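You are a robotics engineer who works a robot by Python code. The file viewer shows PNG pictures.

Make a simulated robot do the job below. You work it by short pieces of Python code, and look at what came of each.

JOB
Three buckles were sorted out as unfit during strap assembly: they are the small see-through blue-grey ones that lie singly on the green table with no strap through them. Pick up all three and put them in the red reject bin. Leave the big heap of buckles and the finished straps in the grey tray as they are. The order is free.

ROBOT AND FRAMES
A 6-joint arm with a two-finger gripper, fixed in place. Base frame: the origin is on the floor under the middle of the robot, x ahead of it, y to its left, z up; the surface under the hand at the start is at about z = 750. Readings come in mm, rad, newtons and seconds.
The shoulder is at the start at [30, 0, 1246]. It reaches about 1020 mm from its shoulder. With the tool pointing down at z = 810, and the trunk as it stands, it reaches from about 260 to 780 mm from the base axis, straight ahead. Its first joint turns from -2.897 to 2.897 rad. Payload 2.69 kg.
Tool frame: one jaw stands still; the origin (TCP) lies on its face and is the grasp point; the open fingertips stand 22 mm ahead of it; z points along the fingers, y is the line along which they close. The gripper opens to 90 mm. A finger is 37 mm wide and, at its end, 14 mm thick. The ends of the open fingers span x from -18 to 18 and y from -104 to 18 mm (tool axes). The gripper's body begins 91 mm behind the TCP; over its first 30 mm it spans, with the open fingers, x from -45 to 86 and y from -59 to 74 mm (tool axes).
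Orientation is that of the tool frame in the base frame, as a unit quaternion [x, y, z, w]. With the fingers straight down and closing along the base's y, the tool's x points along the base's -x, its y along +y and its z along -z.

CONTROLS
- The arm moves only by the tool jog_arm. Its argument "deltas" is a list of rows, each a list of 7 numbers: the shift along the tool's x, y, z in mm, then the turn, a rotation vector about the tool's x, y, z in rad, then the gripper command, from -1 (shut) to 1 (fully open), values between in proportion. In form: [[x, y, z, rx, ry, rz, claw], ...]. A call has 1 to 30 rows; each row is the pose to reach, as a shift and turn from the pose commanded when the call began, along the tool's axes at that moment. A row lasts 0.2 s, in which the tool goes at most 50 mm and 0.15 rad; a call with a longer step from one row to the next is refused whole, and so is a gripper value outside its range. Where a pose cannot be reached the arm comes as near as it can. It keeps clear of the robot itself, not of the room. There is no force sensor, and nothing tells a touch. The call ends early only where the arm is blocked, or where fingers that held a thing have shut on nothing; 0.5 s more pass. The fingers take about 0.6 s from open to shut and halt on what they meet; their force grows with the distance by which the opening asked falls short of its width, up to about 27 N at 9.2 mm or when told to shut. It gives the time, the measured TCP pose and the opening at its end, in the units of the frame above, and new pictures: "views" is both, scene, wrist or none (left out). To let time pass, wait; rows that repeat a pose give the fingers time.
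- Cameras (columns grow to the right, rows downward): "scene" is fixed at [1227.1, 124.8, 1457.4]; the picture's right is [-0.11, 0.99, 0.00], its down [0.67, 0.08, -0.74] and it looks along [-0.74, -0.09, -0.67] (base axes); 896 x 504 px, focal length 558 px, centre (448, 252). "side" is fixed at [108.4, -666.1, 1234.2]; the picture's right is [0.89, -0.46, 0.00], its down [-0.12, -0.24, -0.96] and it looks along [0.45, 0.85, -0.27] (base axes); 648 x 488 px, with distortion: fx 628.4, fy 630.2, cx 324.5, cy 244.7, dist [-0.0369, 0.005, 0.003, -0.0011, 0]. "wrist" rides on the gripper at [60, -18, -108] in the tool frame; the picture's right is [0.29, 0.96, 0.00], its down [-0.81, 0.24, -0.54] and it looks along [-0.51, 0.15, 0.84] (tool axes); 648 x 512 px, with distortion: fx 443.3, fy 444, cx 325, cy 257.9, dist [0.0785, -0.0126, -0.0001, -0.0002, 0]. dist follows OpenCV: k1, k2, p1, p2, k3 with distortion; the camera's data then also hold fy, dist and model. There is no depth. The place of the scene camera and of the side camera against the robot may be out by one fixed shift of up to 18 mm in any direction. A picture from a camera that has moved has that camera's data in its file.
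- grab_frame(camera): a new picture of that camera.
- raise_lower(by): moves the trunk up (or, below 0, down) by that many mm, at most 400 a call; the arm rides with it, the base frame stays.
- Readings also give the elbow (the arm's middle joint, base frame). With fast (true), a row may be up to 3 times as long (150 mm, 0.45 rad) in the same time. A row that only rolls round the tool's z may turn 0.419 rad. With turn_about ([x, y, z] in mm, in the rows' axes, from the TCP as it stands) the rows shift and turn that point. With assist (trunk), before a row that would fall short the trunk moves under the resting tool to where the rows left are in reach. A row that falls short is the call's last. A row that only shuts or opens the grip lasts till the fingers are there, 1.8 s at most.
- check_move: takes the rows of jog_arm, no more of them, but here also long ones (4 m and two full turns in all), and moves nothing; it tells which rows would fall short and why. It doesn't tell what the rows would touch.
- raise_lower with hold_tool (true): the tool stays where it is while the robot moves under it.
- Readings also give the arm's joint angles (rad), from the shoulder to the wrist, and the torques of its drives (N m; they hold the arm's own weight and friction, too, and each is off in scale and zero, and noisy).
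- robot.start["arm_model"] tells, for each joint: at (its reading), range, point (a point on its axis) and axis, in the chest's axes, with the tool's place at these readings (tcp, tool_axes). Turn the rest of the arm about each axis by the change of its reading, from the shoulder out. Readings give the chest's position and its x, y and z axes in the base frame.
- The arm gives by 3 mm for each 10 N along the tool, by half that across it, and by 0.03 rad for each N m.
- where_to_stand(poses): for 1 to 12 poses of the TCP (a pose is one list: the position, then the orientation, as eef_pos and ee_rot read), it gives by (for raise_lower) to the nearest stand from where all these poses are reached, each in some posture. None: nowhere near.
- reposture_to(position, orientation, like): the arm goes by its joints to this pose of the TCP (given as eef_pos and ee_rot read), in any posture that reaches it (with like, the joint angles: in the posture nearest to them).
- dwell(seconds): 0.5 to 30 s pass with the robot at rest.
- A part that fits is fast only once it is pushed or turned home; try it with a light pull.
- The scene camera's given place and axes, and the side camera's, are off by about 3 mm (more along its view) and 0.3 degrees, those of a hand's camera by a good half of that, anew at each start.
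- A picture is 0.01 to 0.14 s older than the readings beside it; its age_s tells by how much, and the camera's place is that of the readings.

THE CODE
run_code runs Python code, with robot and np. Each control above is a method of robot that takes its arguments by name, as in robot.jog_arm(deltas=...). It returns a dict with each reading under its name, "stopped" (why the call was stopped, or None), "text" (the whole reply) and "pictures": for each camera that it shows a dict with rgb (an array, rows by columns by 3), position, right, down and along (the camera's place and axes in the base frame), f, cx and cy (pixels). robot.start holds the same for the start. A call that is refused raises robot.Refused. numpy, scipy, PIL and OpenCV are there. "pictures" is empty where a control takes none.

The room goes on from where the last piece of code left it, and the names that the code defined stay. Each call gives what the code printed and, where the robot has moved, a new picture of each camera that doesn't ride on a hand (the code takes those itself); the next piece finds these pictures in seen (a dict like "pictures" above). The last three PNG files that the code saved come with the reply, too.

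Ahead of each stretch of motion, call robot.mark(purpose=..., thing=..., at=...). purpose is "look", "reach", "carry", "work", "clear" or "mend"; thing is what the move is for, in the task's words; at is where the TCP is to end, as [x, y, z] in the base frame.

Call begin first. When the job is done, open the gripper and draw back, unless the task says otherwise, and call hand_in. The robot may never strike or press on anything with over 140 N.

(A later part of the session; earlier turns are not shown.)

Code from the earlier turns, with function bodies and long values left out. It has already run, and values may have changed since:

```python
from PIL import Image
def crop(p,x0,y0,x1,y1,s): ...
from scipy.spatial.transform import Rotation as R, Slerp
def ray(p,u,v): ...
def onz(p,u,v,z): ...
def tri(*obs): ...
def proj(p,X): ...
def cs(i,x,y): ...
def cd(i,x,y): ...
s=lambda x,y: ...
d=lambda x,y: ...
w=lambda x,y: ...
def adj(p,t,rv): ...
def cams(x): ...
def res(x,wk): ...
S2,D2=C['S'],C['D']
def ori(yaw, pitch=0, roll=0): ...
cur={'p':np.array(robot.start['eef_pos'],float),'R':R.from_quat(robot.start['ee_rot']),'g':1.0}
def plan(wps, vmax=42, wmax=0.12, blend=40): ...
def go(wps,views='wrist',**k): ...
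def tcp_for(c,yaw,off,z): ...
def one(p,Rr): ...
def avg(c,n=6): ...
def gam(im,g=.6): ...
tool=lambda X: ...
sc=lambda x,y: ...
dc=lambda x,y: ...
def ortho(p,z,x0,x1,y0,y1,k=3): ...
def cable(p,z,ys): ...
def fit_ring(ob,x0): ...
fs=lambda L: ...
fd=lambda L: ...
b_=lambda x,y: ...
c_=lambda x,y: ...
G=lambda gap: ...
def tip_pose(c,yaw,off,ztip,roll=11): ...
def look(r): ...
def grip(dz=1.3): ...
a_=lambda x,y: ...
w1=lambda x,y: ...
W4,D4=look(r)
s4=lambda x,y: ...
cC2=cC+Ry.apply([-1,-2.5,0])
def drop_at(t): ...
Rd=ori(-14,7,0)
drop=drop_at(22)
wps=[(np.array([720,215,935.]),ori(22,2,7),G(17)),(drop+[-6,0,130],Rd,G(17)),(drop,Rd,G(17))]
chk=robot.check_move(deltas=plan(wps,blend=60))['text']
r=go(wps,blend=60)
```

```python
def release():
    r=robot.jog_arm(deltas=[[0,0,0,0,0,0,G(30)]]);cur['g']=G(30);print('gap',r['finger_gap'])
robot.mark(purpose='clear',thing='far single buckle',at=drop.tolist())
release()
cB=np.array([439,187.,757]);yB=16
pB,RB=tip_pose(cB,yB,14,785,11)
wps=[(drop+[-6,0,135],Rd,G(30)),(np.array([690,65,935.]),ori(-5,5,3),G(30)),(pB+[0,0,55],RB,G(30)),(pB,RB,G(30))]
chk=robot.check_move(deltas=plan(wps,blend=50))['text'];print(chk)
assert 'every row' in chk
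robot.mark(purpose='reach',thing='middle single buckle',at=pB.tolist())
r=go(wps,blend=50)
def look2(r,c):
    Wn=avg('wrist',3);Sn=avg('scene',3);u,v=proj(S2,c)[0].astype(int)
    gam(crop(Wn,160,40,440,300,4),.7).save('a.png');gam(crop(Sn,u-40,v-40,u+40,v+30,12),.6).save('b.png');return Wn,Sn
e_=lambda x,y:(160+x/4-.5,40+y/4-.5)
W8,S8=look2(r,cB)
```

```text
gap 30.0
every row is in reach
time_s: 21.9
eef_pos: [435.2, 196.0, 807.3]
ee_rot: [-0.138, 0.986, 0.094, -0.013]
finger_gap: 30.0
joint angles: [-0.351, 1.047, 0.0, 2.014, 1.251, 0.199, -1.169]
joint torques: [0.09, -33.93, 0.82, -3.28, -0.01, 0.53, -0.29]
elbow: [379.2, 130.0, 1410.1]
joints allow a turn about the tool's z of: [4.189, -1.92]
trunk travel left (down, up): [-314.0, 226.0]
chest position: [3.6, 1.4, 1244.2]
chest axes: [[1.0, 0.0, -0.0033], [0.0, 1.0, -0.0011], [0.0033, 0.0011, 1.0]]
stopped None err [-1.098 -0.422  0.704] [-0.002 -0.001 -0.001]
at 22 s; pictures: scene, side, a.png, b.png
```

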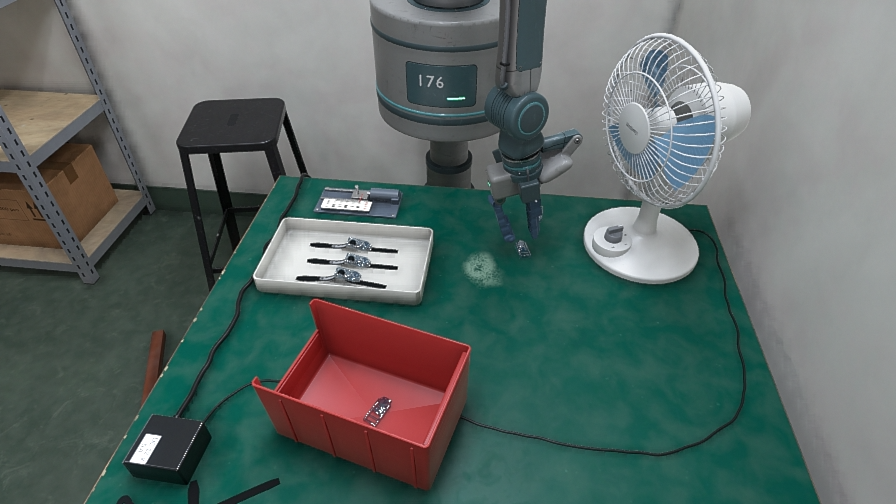

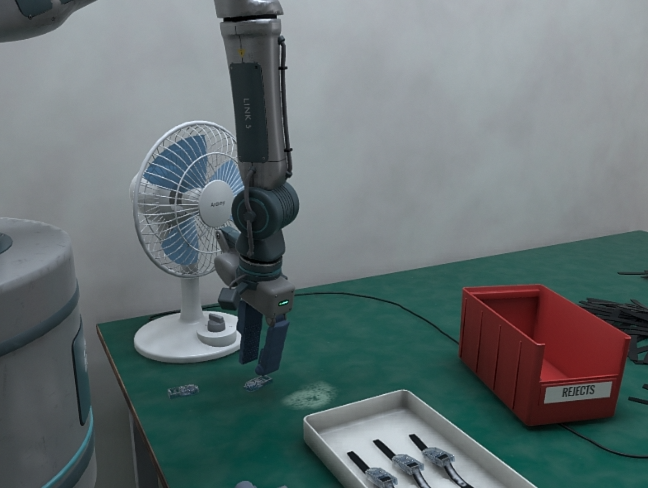

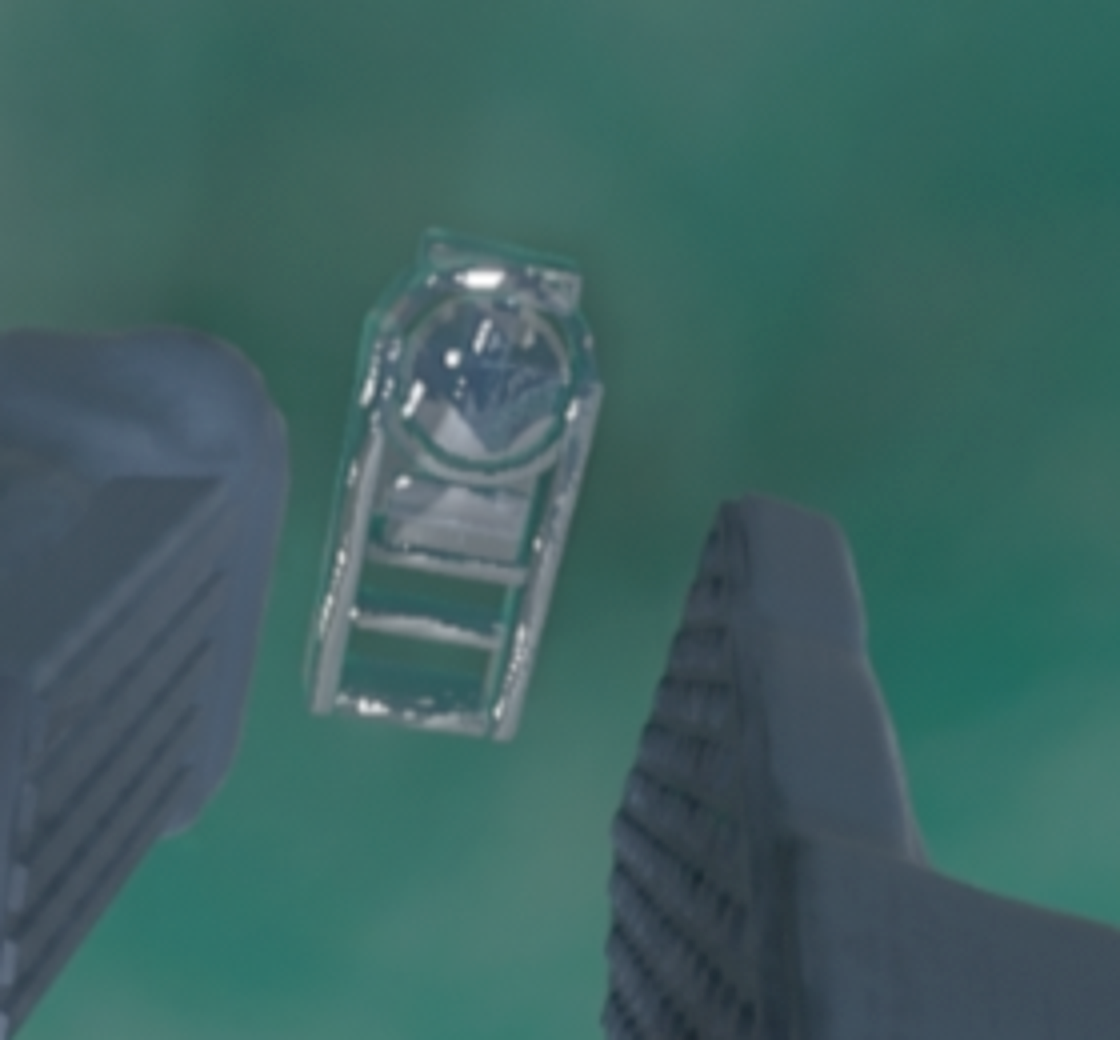

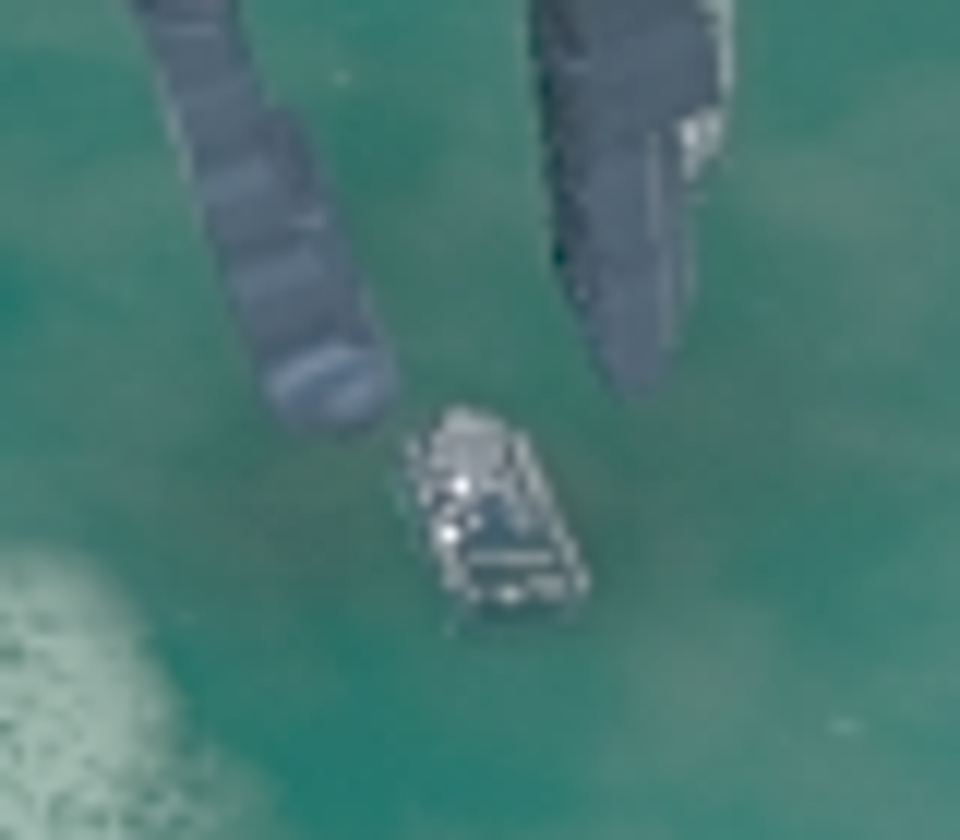

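```python
def locate(Wn,f,L,Rr,dome,wallR,wallLb):
    a=onz(Wn,*f(*L),758);b=onz(Wn,*f(*Rr),758);c=onz(Wn,*f(*dome),758);e=(a+b)/2;u=e-c
    wr=onz(Wn,*f(*wallR),757);wl=onz(Wn,*f(*wallLb),750);m=(wr+wl)/2;u2=e-m
    print('end',e,'dome',c,'walls',m,'width',np.linalg.norm((wr-wl)[:2]),np.linalg.norm(a-b),'len',np.linalg.norm(u),'yaw',np.degrees(np.arctan2(u[1],u[0])),np.degrees(np.arctan2(u2[1],u2[0])),np.degrees(np.arctan2(-(b-a)[0],(b-a)[1])))
    u2[2]=0;u2/=np.linalg.norm(u2);return e-25*u2,np.degrees(np.arctan2(u2[1],u2[0]))
print(locate(W4,a_,(303,700),(508,722),(497,345),(622,352),(362,267)),cC2)
print(locate(W8,e_,(321,711),(503,740),(488,380),(602,390),(366,318)))
```

```text
end [729.565 250.962 758.   ] dome [699.863 231.548 758.   ] walls [698.799 231.148 753.5  ] width 20.728595748010882 18.84674254089525 len 35.48425201822907 yaw 33.17118314598 32.783865588819424 32.522684803723045
(array([708.547, 237.426, 758.   ]), np.float64(32.783865588819424)) [708.155 237.06  756.747]
end [461.813 193.531 758.   ] dome [427.744 182.688 758.   ] walls [427.036 182.458 753.5  ] width 20.997392266964432 18.329633094969015 len 35.753173339887766 yaw 17.655536507894094 17.662445871072624 16.540064627729937
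(array([437.991, 185.946, 758.   ]), np.float64(17.66244587107262))
at 22 s; pictures: none, as the robot has not moved
```

```python
def pick(c,yaw,thing):
    pf,Rf=tip_pose(c,yaw,12.6,748.8,11)
    rows=plan([(*tip_pose(c,yaw,13,764,11),G(24)),(pf,Rf,G(24))],vmax=15,blend=5)
    for q in rows:q[6]=G(24)
    rows.append(rows[-1][:6]+[G(17)])
    robot.mark(purpose='reach',thing=thing,at=pf.tolist())
    r=robot.jog_arm(deltas=rows);cur.update(p=pf,R=Rf,g=G(17));print(len(rows),r['text'],r['stopped'],np.array(r['eef_pos'])-pf);return r
r=pick(np.array([438.4,186.3,757]),17.3,'middle single buckle')
W9,D9=look(r)
```

```text
6 time_s: 23.8
eef_pos: [435.4, 192.2, 774.6]
ee_rot: [-0.15, 0.984, 0.091, -0.011]
finger_gap: 17.4
joint angles: [-0.346, 1.129, 0.0, 1.965, 1.398, 0.185, -1.347]
joint torques: [-1.59, -25.28, 1.1, -0.57, -0.03, 1.28, -0.34]
elbow: [389.1, 127.5, 1382.7]
joints allow a turn about the tool's z of: [4.363, -1.745]
trunk travel left (down, up): [-314.0, 226.0]
chest position: [4.3, 0.6, 1244.6]
chest axes: [[1.0, -0.0001, -0.0028], [0.0001, 1.0, -0.0004], [0.0028, 0.0004, 1.0]] None [-0.501 -2.122  4.204]
at 24 s; pictures: scene, side, a.png, b.png
```

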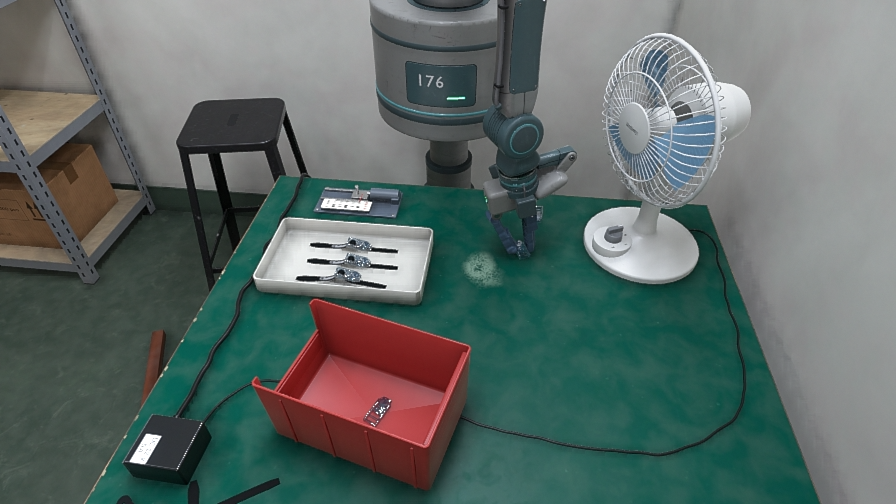

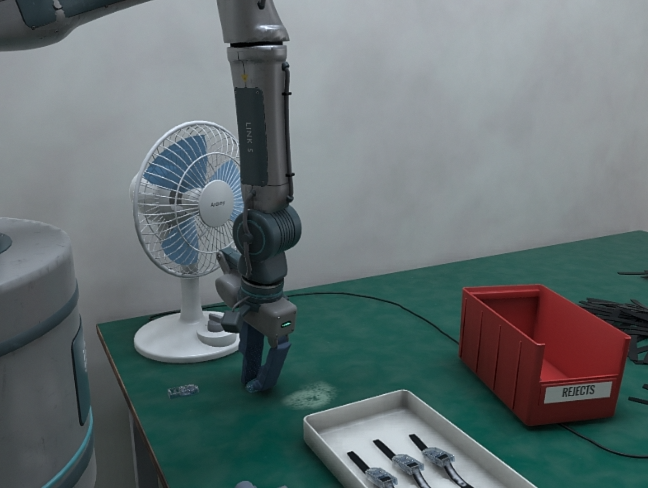

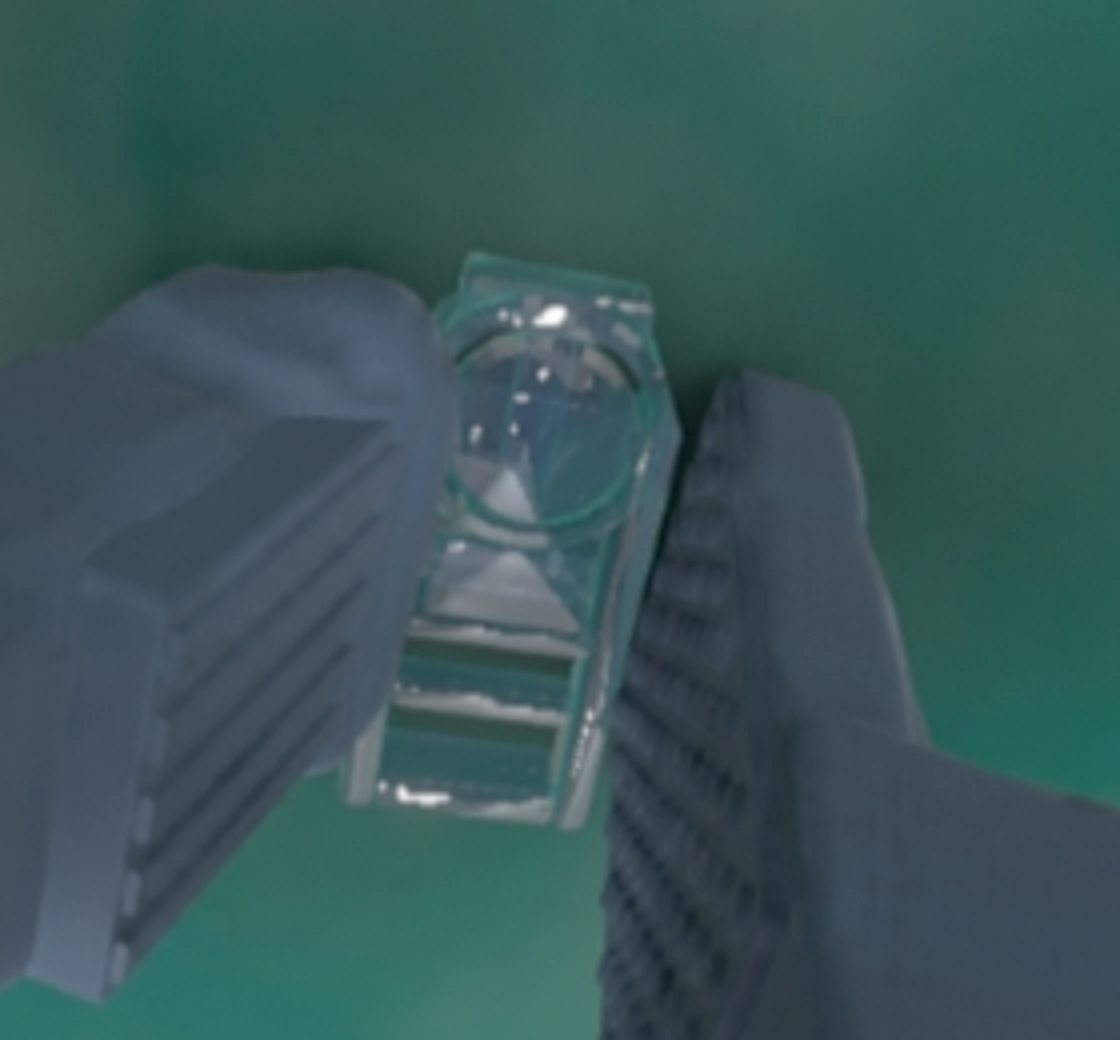

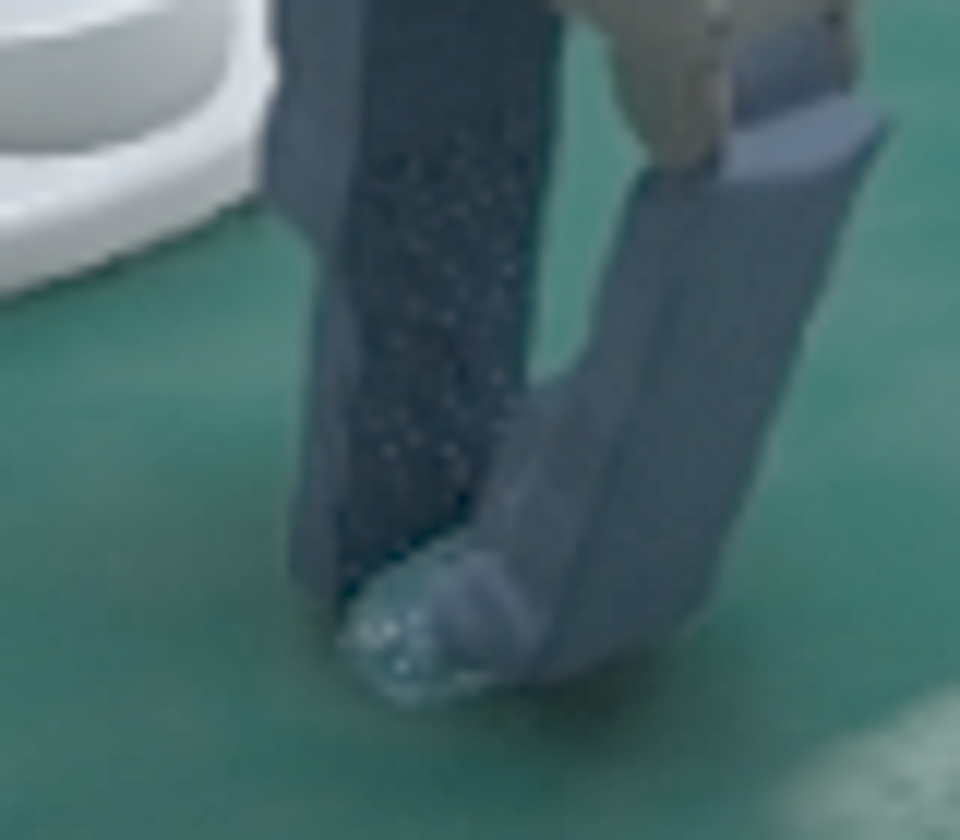

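```python
Ry=R.from_euler('z',17.3,degrees=True);c0=np.array([438.4,186.3,757])
for nm,q in [('L',(358,802)),('R',(570,827)),('dome',(545,428)),('wallR',(682,430))]:
    print(nm,Ry.inv().apply(onz(W9,*a_(*q),758)-c0))
for nm,q in [('L',(321,711)),('R',(503,740)),('dome',(488,380)),('wallR',(602,390))]:
    print('before',nm,Ry.inv().apply(onz(W8,*e_(*q),758)-c0))
p9=np.array(r['eef_pos']);R9=R.from_quat(r['ee_rot'])
print('tip',Ry.inv().apply(p9+R9.apply([0,0,22])-c0),(R9*cur['R'].inv()).as_rotvec())
S9=avg('scene');gam(crop(S9,483,209,563,279,12),.6).save('b.png')
```

```text
L [25.911 -9.189  1.   ]
R [25.6   9.35  1.  ]
dome [-10.468  -2.355   1.   ]
wallR [-12.537   7.913   1.   ]
before L [24.383 -9.222  1.   ]
before R [24.626  9.106  1.   ]
before dome [-11.248  -0.28    1.   ]
before wallR [-12.511   9.963   1.   ]
tip [-0.988 10.541 -4.03 ] [-0.006 -0.008  0.   ]
at 24 s; pictures: b.png
```

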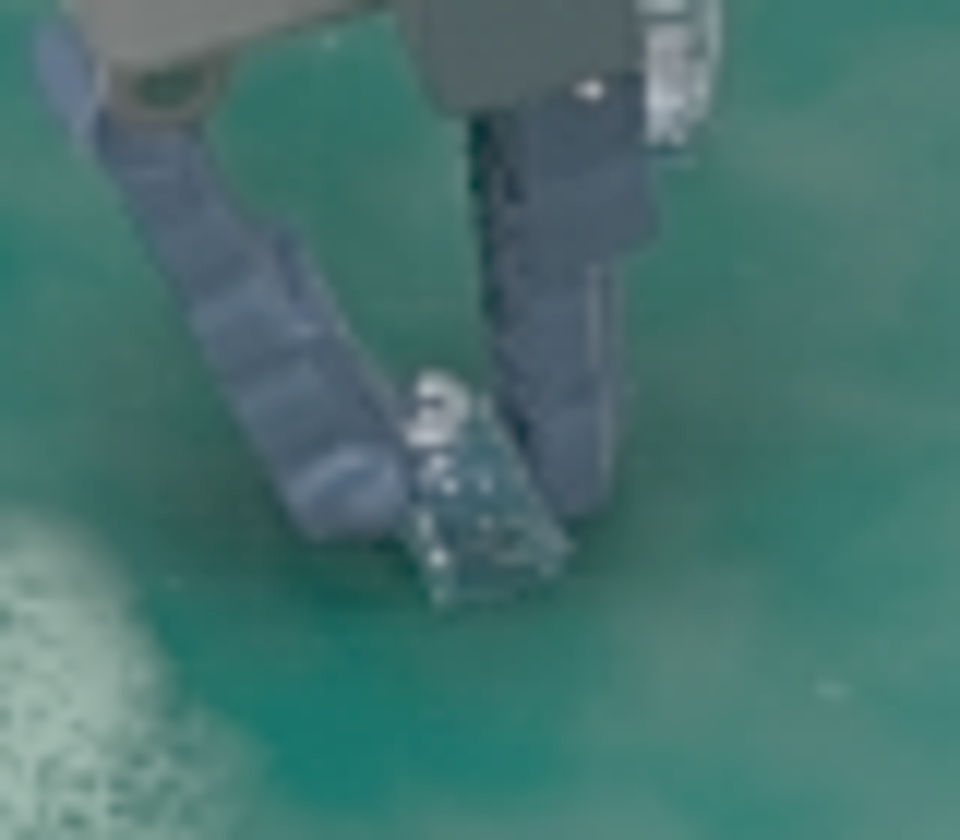

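```python
pf,Rf=tip_pose(c0,17.3,12,750.3,11)
robot.mark(purpose='mend',thing='middle single buckle',at=pf.tolist())
up=one(tip_pose(c0,17.3,11.5,753,11)[0],Rf)[:6];dn=one(pf,Rf)[:6]
r=robot.jog_arm(deltas=[up+[G(17)],up+[G(25)],dn+[G(25)]]);cur.update(p=pf,R=Rf,g=G(25));print(r['text'],np.array(r['eef_pos'])-pf)
W10,D10=look(r);S10=avg('scene');gam(crop(S10,483,209,563,279,12),.6).save('c.png')
```

```text
time_s: 25.1
eef_pos: [434.0, 193.6, 773.1]
ee_rot: [-0.149, 0.984, 0.093, -0.012]
finger_gap: 24.3
joint angles: [-0.346, 1.134, 0.0, 1.962, 1.419, 0.192, -1.37]
joint torques: [0.06, -35.33, 0.93, -2.02, -0.01, 0.52, -0.43]
elbow: [393.4, 131.6, 1381.8]
joints allow a turn about the tool's z of: [4.363, -1.745]
trunk travel left (down, up): [-314.0, 226.0]
chest position: [5.1, 0.2, 1245.5]
chest axes: [[1.0, 0.0, -0.0033], [0.0, 1.0, -0.0011], [0.0033, 0.0011, 1.0]] [-2.08  -0.149  1.204]
at 25 s; pictures: scene, side, a.png, b.png, c.png
```

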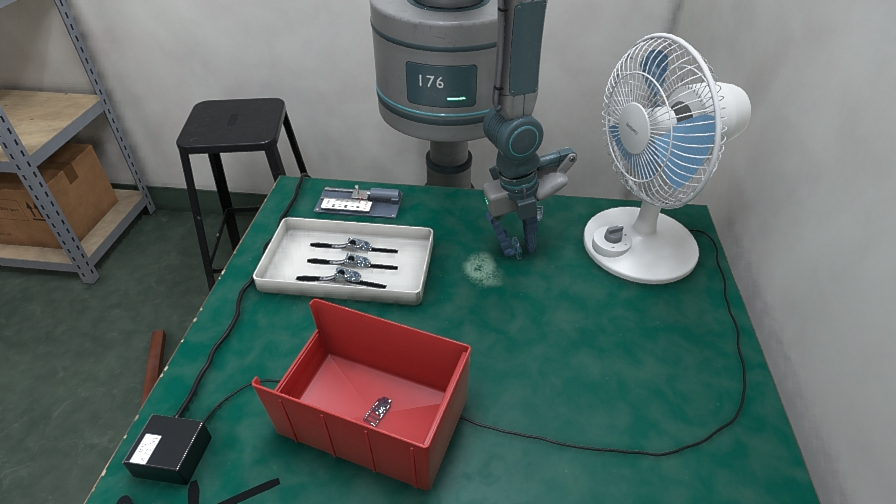

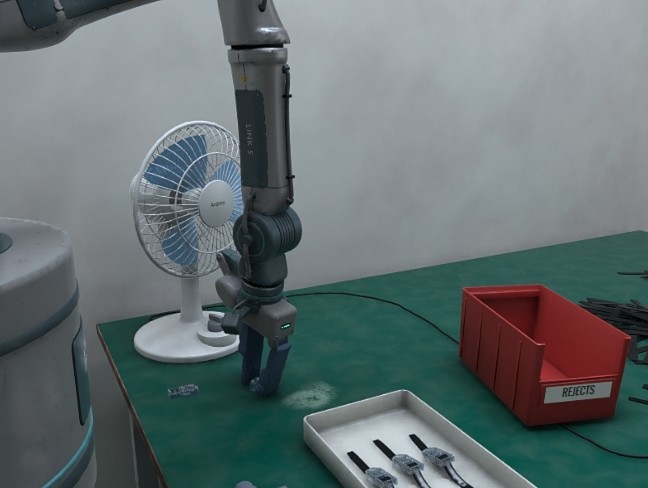

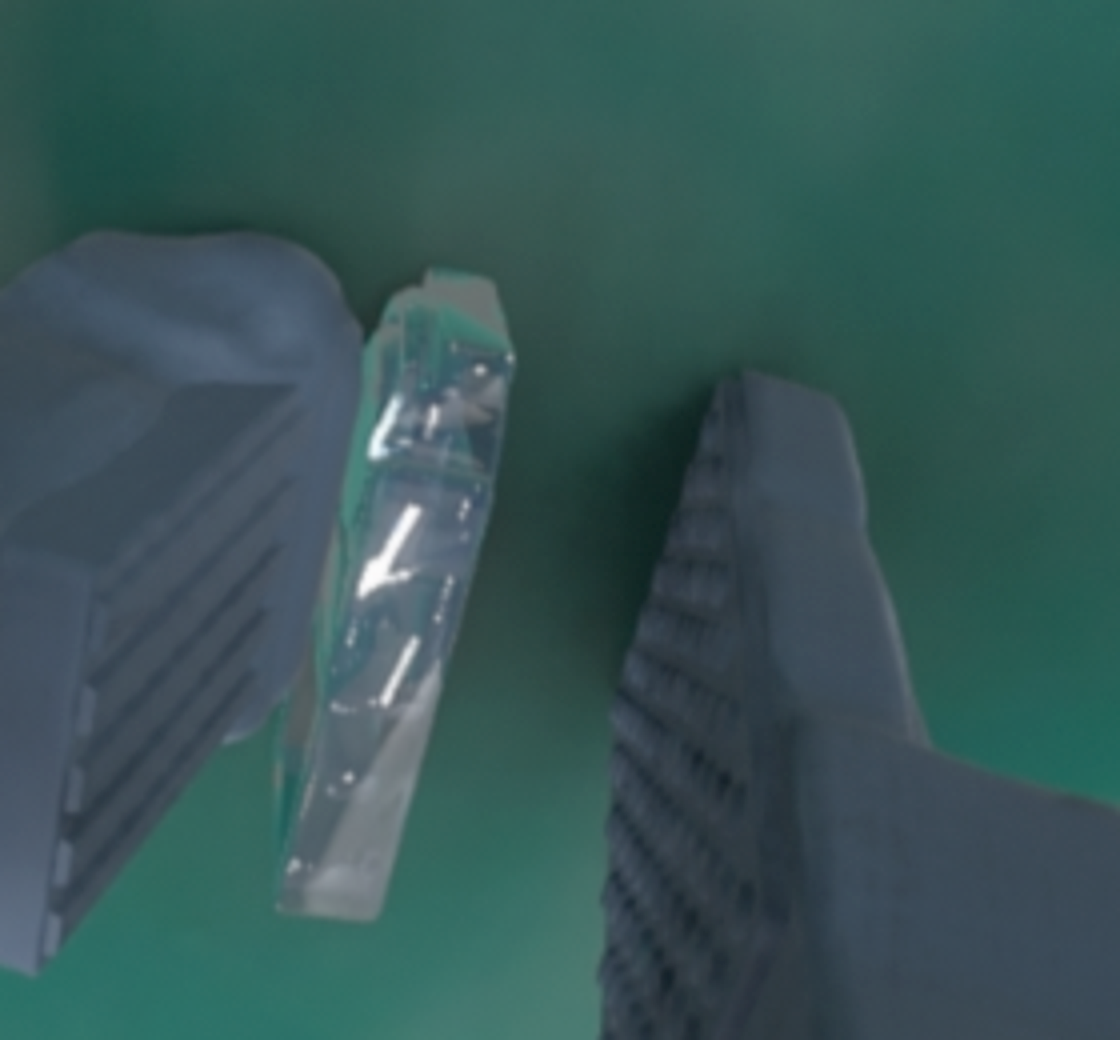

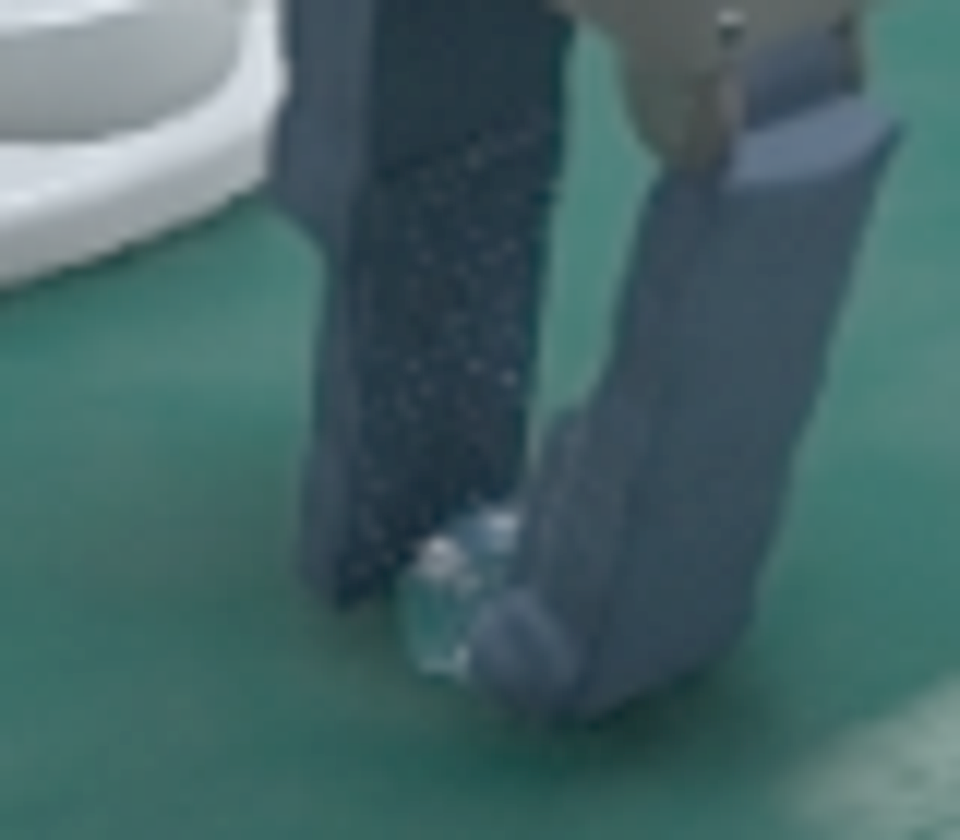

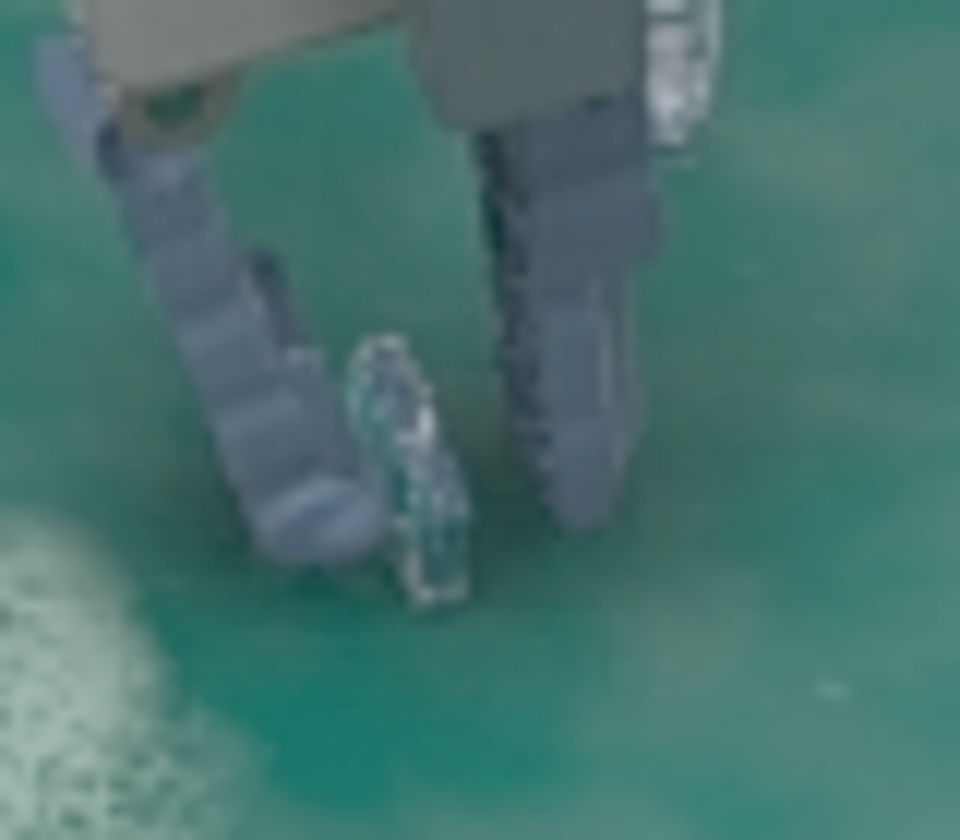

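```python
p10=np.array(r['eef_pos']);R10=R.from_quat(r['ee_rot']);tip=p10+R10.apply([0,0,22]);print(tip)
rel=lambda X:Ry.inv().apply(X-tip).round(1)
for nm,q,z in [('end top L',(279,910),770),('end top R',(379,918),770),('mid top L',(330,705),770),('mid top R',(441,690),770),('wall top L',(372,475),770),('wall top R',(494,485),770),('lip top R',(514,355),767),('lip bot R',(492,280),753),('lip bot L',(428,272),753),('end bot L',(275,755),750),('wall bot L',(365,350),750)]:
    print(nm,rel(onz(W10,*a_(*q),z)))
```

```text
[432.87  197.551 751.487]
end top L [ 29.3 -26.3  18.5]
end top R [ 29.1 -18.6  18.5]
mid top L [ 10.  -26.1  18.5]
mid top R [  7.3 -18.6  18.5]
wall top L [ -8.4 -26.8  18.5]
wall top R [ -9.4 -18.7  18.5]
lip top R [-17.5 -19.   15.5]
lip bot R [-17.3 -18.9   1.5]
lip bot L [-16.8 -23.5   1.5]
end bot L [ 28.8 -26.6  -1.5]
wall bot L [ -8.8 -26.4  -1.5]
at 25 s; pictures: none, as the robot has not moved
```

```python
pf=cur['p']+Ry.apply([2.5,-14.3,0])
robot.mark(purpose='mend',thing='middle single buckle',at=(pf-[0,0,1.5]).tolist())
rows=plan([(pf,cur['R'],G(25))],vmax=8)
dn=one(pf-[0,0,1.5],cur['R'])[:6]
rows.append(dn+[G(14)])
r=robot.jog_arm(deltas=rows);cur.update(p=pf-[0,0,1.5],g=G(14));print(len(rows),r['text'],np.array(r['eef_pos'])-cur['p'])
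W11,D11=look(r);S11=avg('scene');gam(crop(S11,483,209,563,279,12),.6).save('c.png')
```

```text
5 time_s: 26.6
eef_pos: [441.8, 180.2, 771.9]
ee_rot: [-0.149, 0.984, 0.094, -0.013]
finger_gap: 13.6
joint angles: [-0.312, 1.14, 0.0, 1.953, 1.356, 0.195, -1.34]
joint torques: [1.31, -33.58, 0.59, -2.89, -0.19, 0.12, -0.32]
elbow: [397.2, 117.4, 1381.9]
joints allow a turn about the tool's z of: [4.363, -1.745]
trunk travel left (down, up): [-314.0, 226.0]
chest position: [5.0, 0.1, 1245.5]
chest axes: [[1.0, 0.0001, -0.0032], [-0.0001, 1.0, -0.0011], [0.0032, 0.0011, 1.0]] [-0.919 -0.64   1.504]
at 27 s; pictures: scene, side, a.png, b.png, c.png
```

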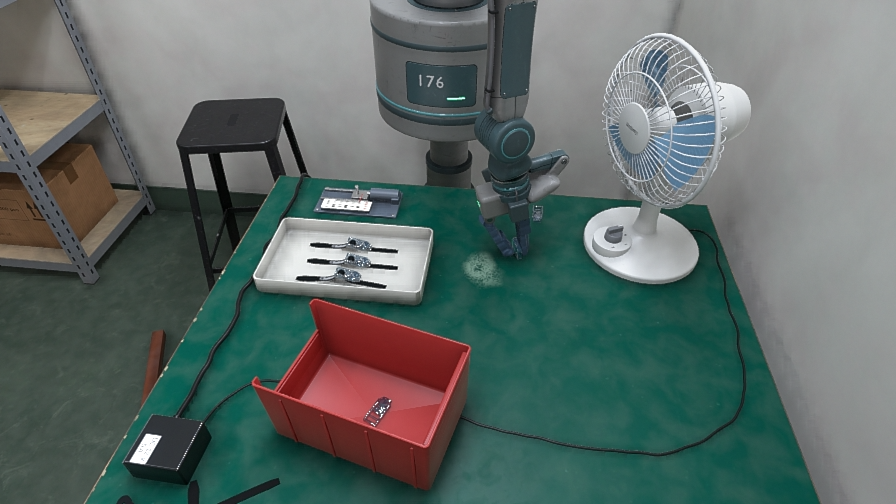

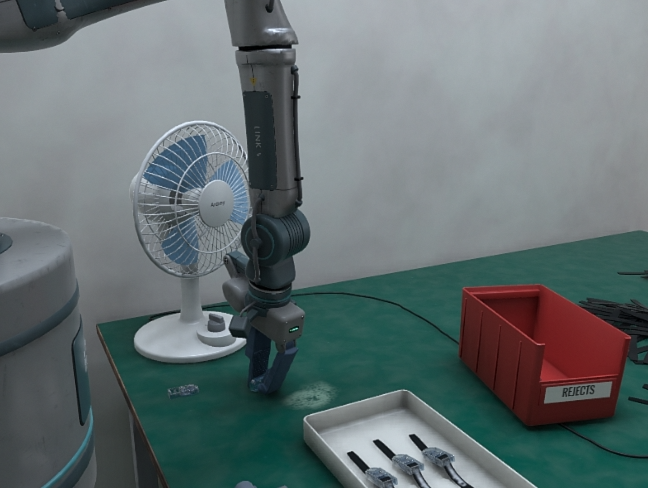

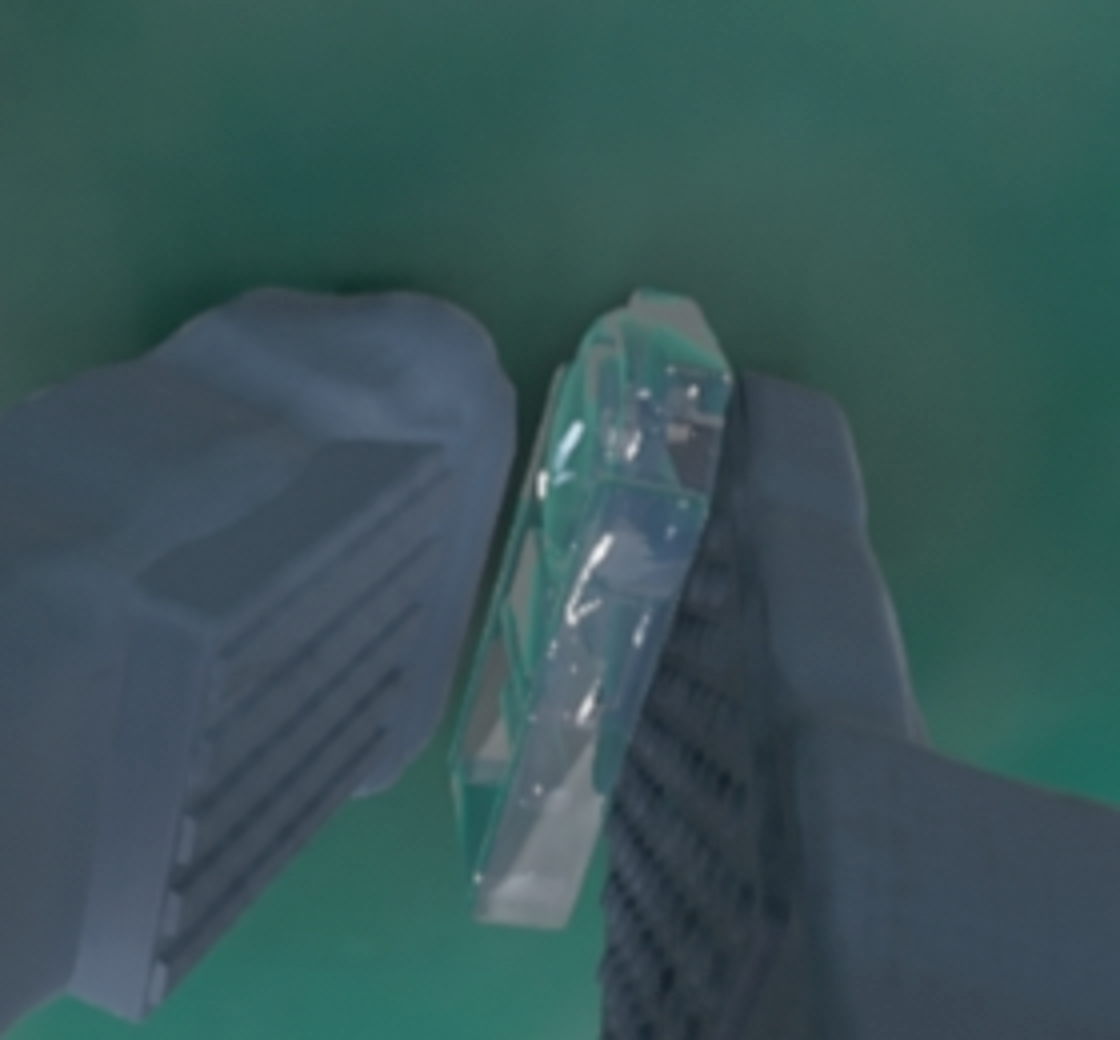

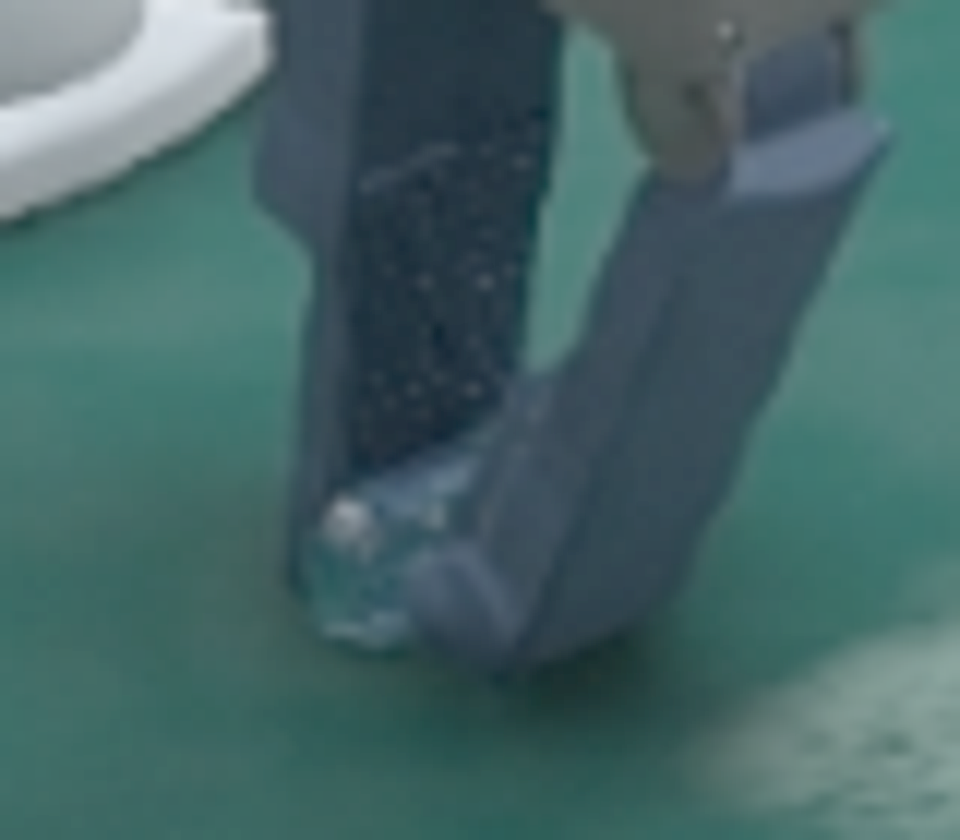

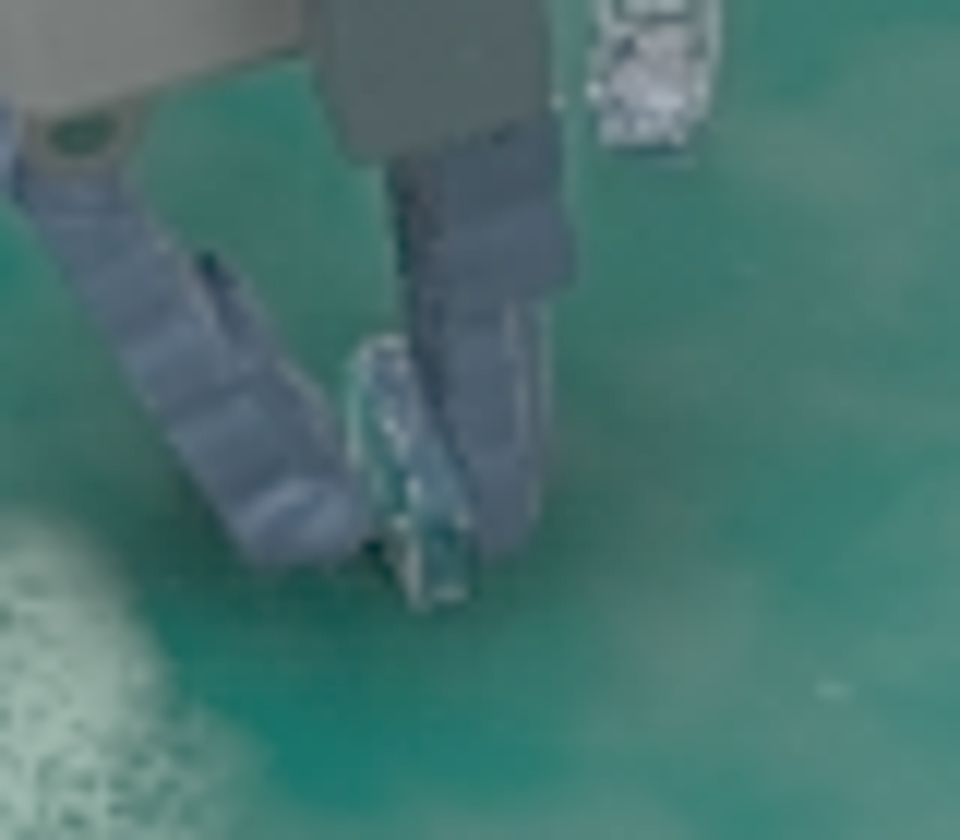

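```python
r=robot.jog_arm(deltas=[[0,0,0,0,0,0,G(5)]]);cur['g']=G(5);print(r['text'],np.array(r['eef_pos'])-cur['p'])
W12,D12=look(r);S12=avg('scene');gam(crop(S12,483,209,563,279,12),.6).save('c.png')
```

```text
time_s: 27.4
eef_pos: [441.7, 179.7, 771.9]
ee_rot: [-0.149, 0.984, 0.095, -0.014]
finger_gap: 7.9
joint angles: [-0.312, 1.14, 0.0, 1.951, 1.339, 0.195, -1.323]
joint torques: [-0.23, -32.92, 1.7, -3.55, -0.09, 0.54, -0.32]
elbow: [393.2, 119.5, 1380.0]
joints allow a turn about the tool's z of: [4.363, -1.745]
trunk travel left (down, up): [-314.0, 226.0]
chest position: [4.8, -0.2, 1245.5]
chest axes: [[1.0, -0.0001, -0.003], [0.0001, 1.0, -0.0008], [0.003, 0.0008, 1.0]] [-1.019 -1.14   1.504]
at 27 s; pictures: scene, side, a.png, b.png, c.png
```

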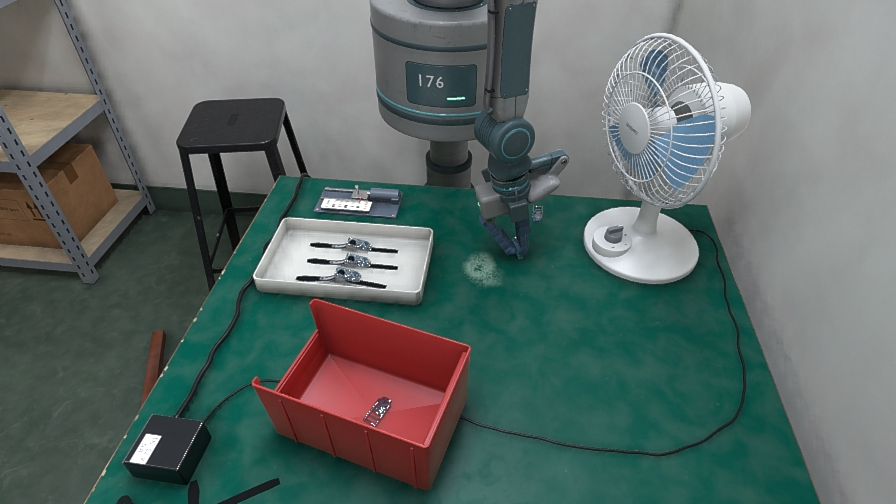

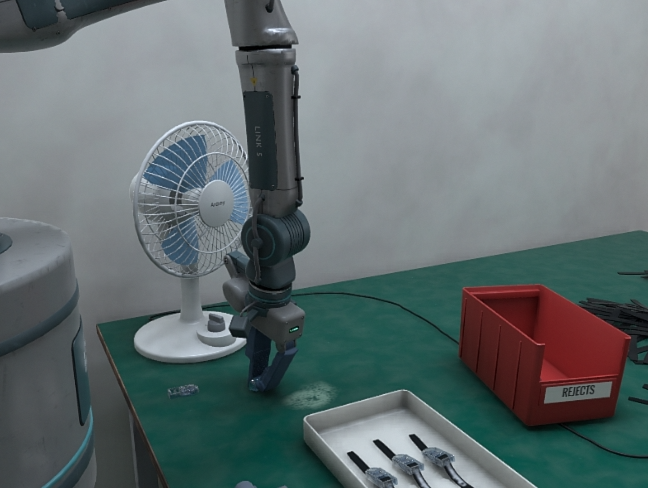

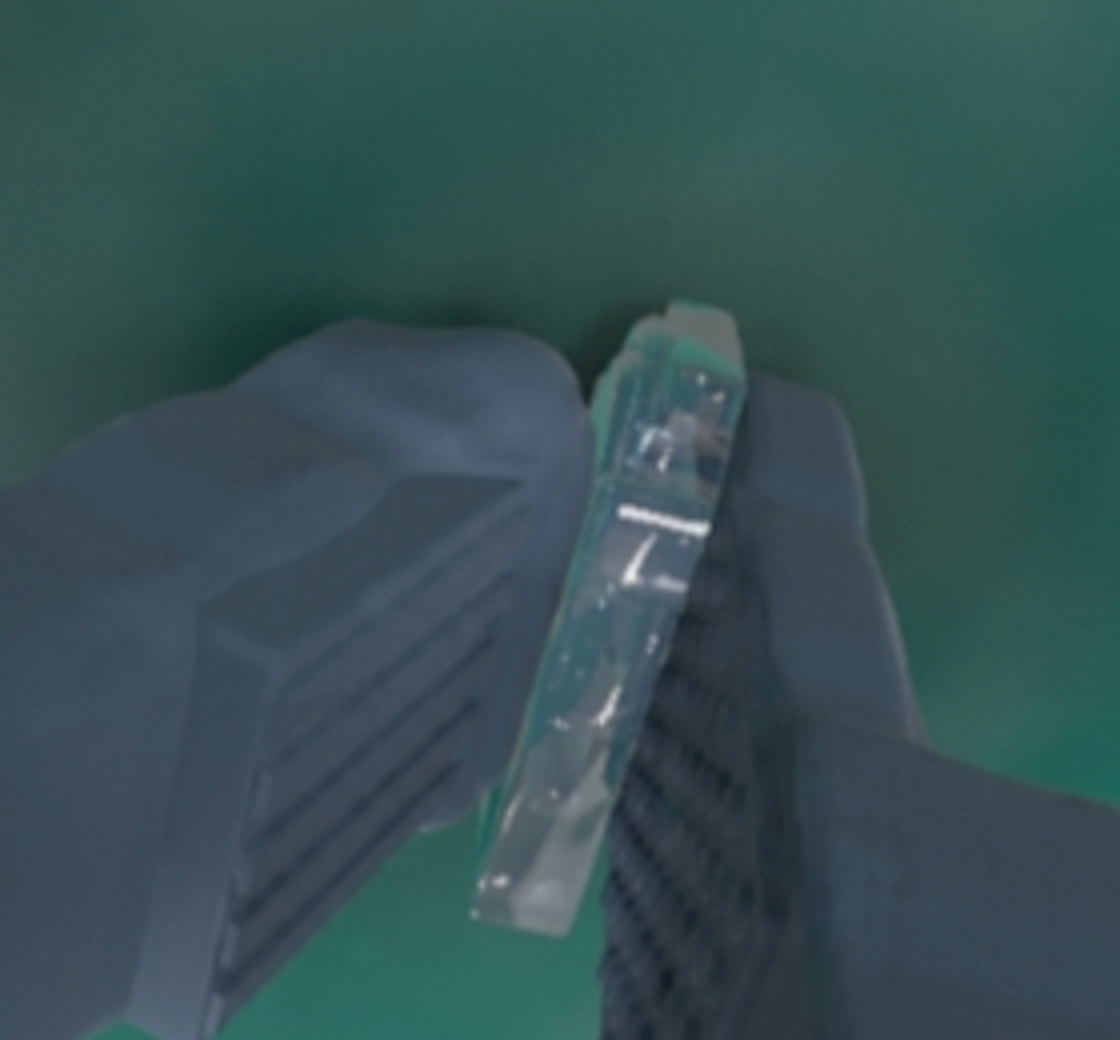

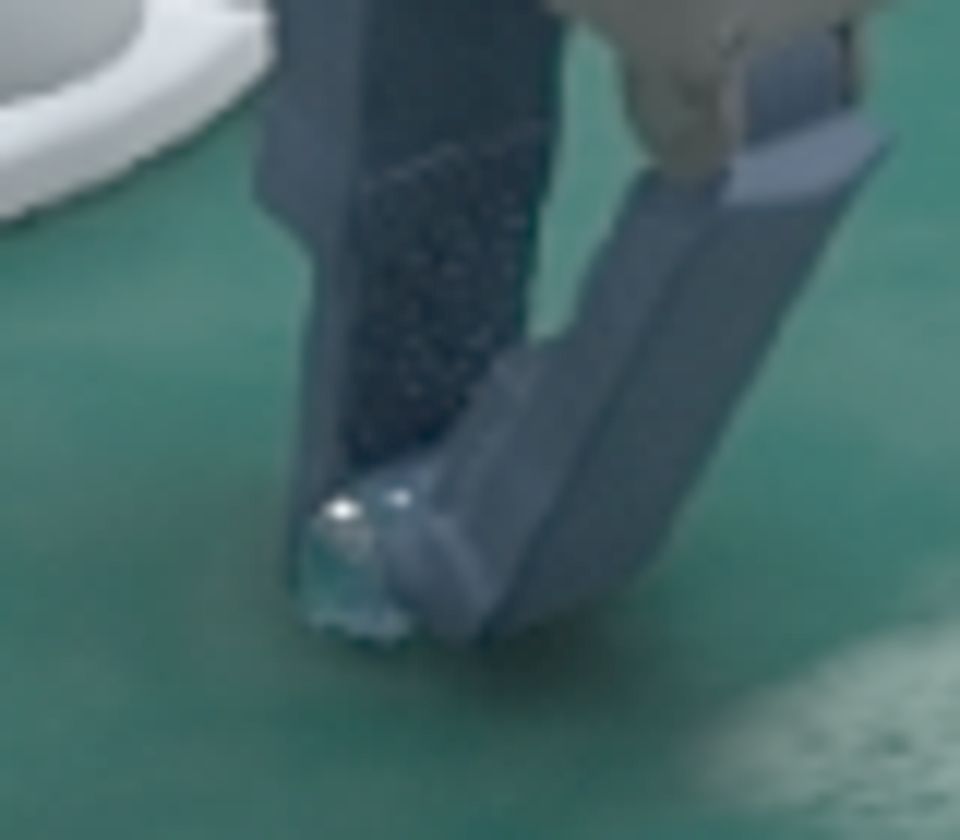

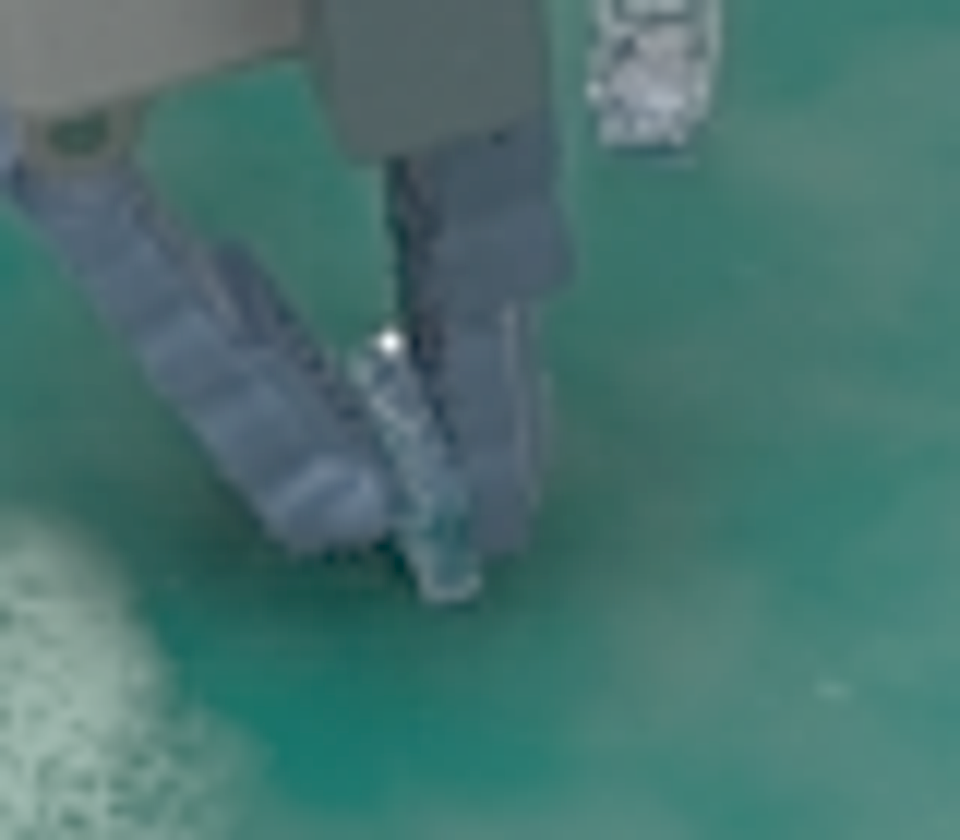

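```python
def carry(t,thing):
    global drop
    drop=drop_at(t);g=cur['g']
    wps=[(cur['p']+[10,-8,75],cur['R'],g),(np.array([675,drop[1]+55,932.]),ori(-6,5,3),g),(drop+[-4,0,130],Rd,g),(drop,Rd,g)]
    chk=robot.check_move(deltas=plan(wps,blend=50))['text'];print(chk)
    assert 'every row' in chk
    robot.mark(purpose='carry',thing=thing,at=drop.tolist())
    r=go(wps,blend=50)
    gam(Image.fromarray(r['pictures']['wrist']['rgb']),.8).save('a.png');return r
r=carry(-48,'middle single buckle')
```

```text
every row is in reach
time_s: 32.2
eef_pos: [791.4, -60.0, 805.8]
ee_rot: [0.121, 0.991, -0.007, 0.061]
finger_gap: 7.9
joint angles: [0.072, 1.489, 0.0, 0.731, -0.03, 0.798, 0.192]
joint torques: [-0.03, -45.65, 1.23, -13.32, -0.2, -0.02, -0.25]
elbow: [439.5, -31.1, 1241.6]
joints allow a turn about the tool's z of: [2.793, -3.142]
trunk travel left (down, up): [-314.0, 226.0]
chest position: [5.8, 0.1, 1245.7]
chest axes: [[1.0, 0.0, -0.0045], [0.0, 1.0, 0.0003], [0.0045, -0.0003, 1.0]]
stopped None err [ 0.256 -1.488  1.8  ] [ 0.001 -0.001  0.001]
at 32 s; pictures: scene, side, a.png
```

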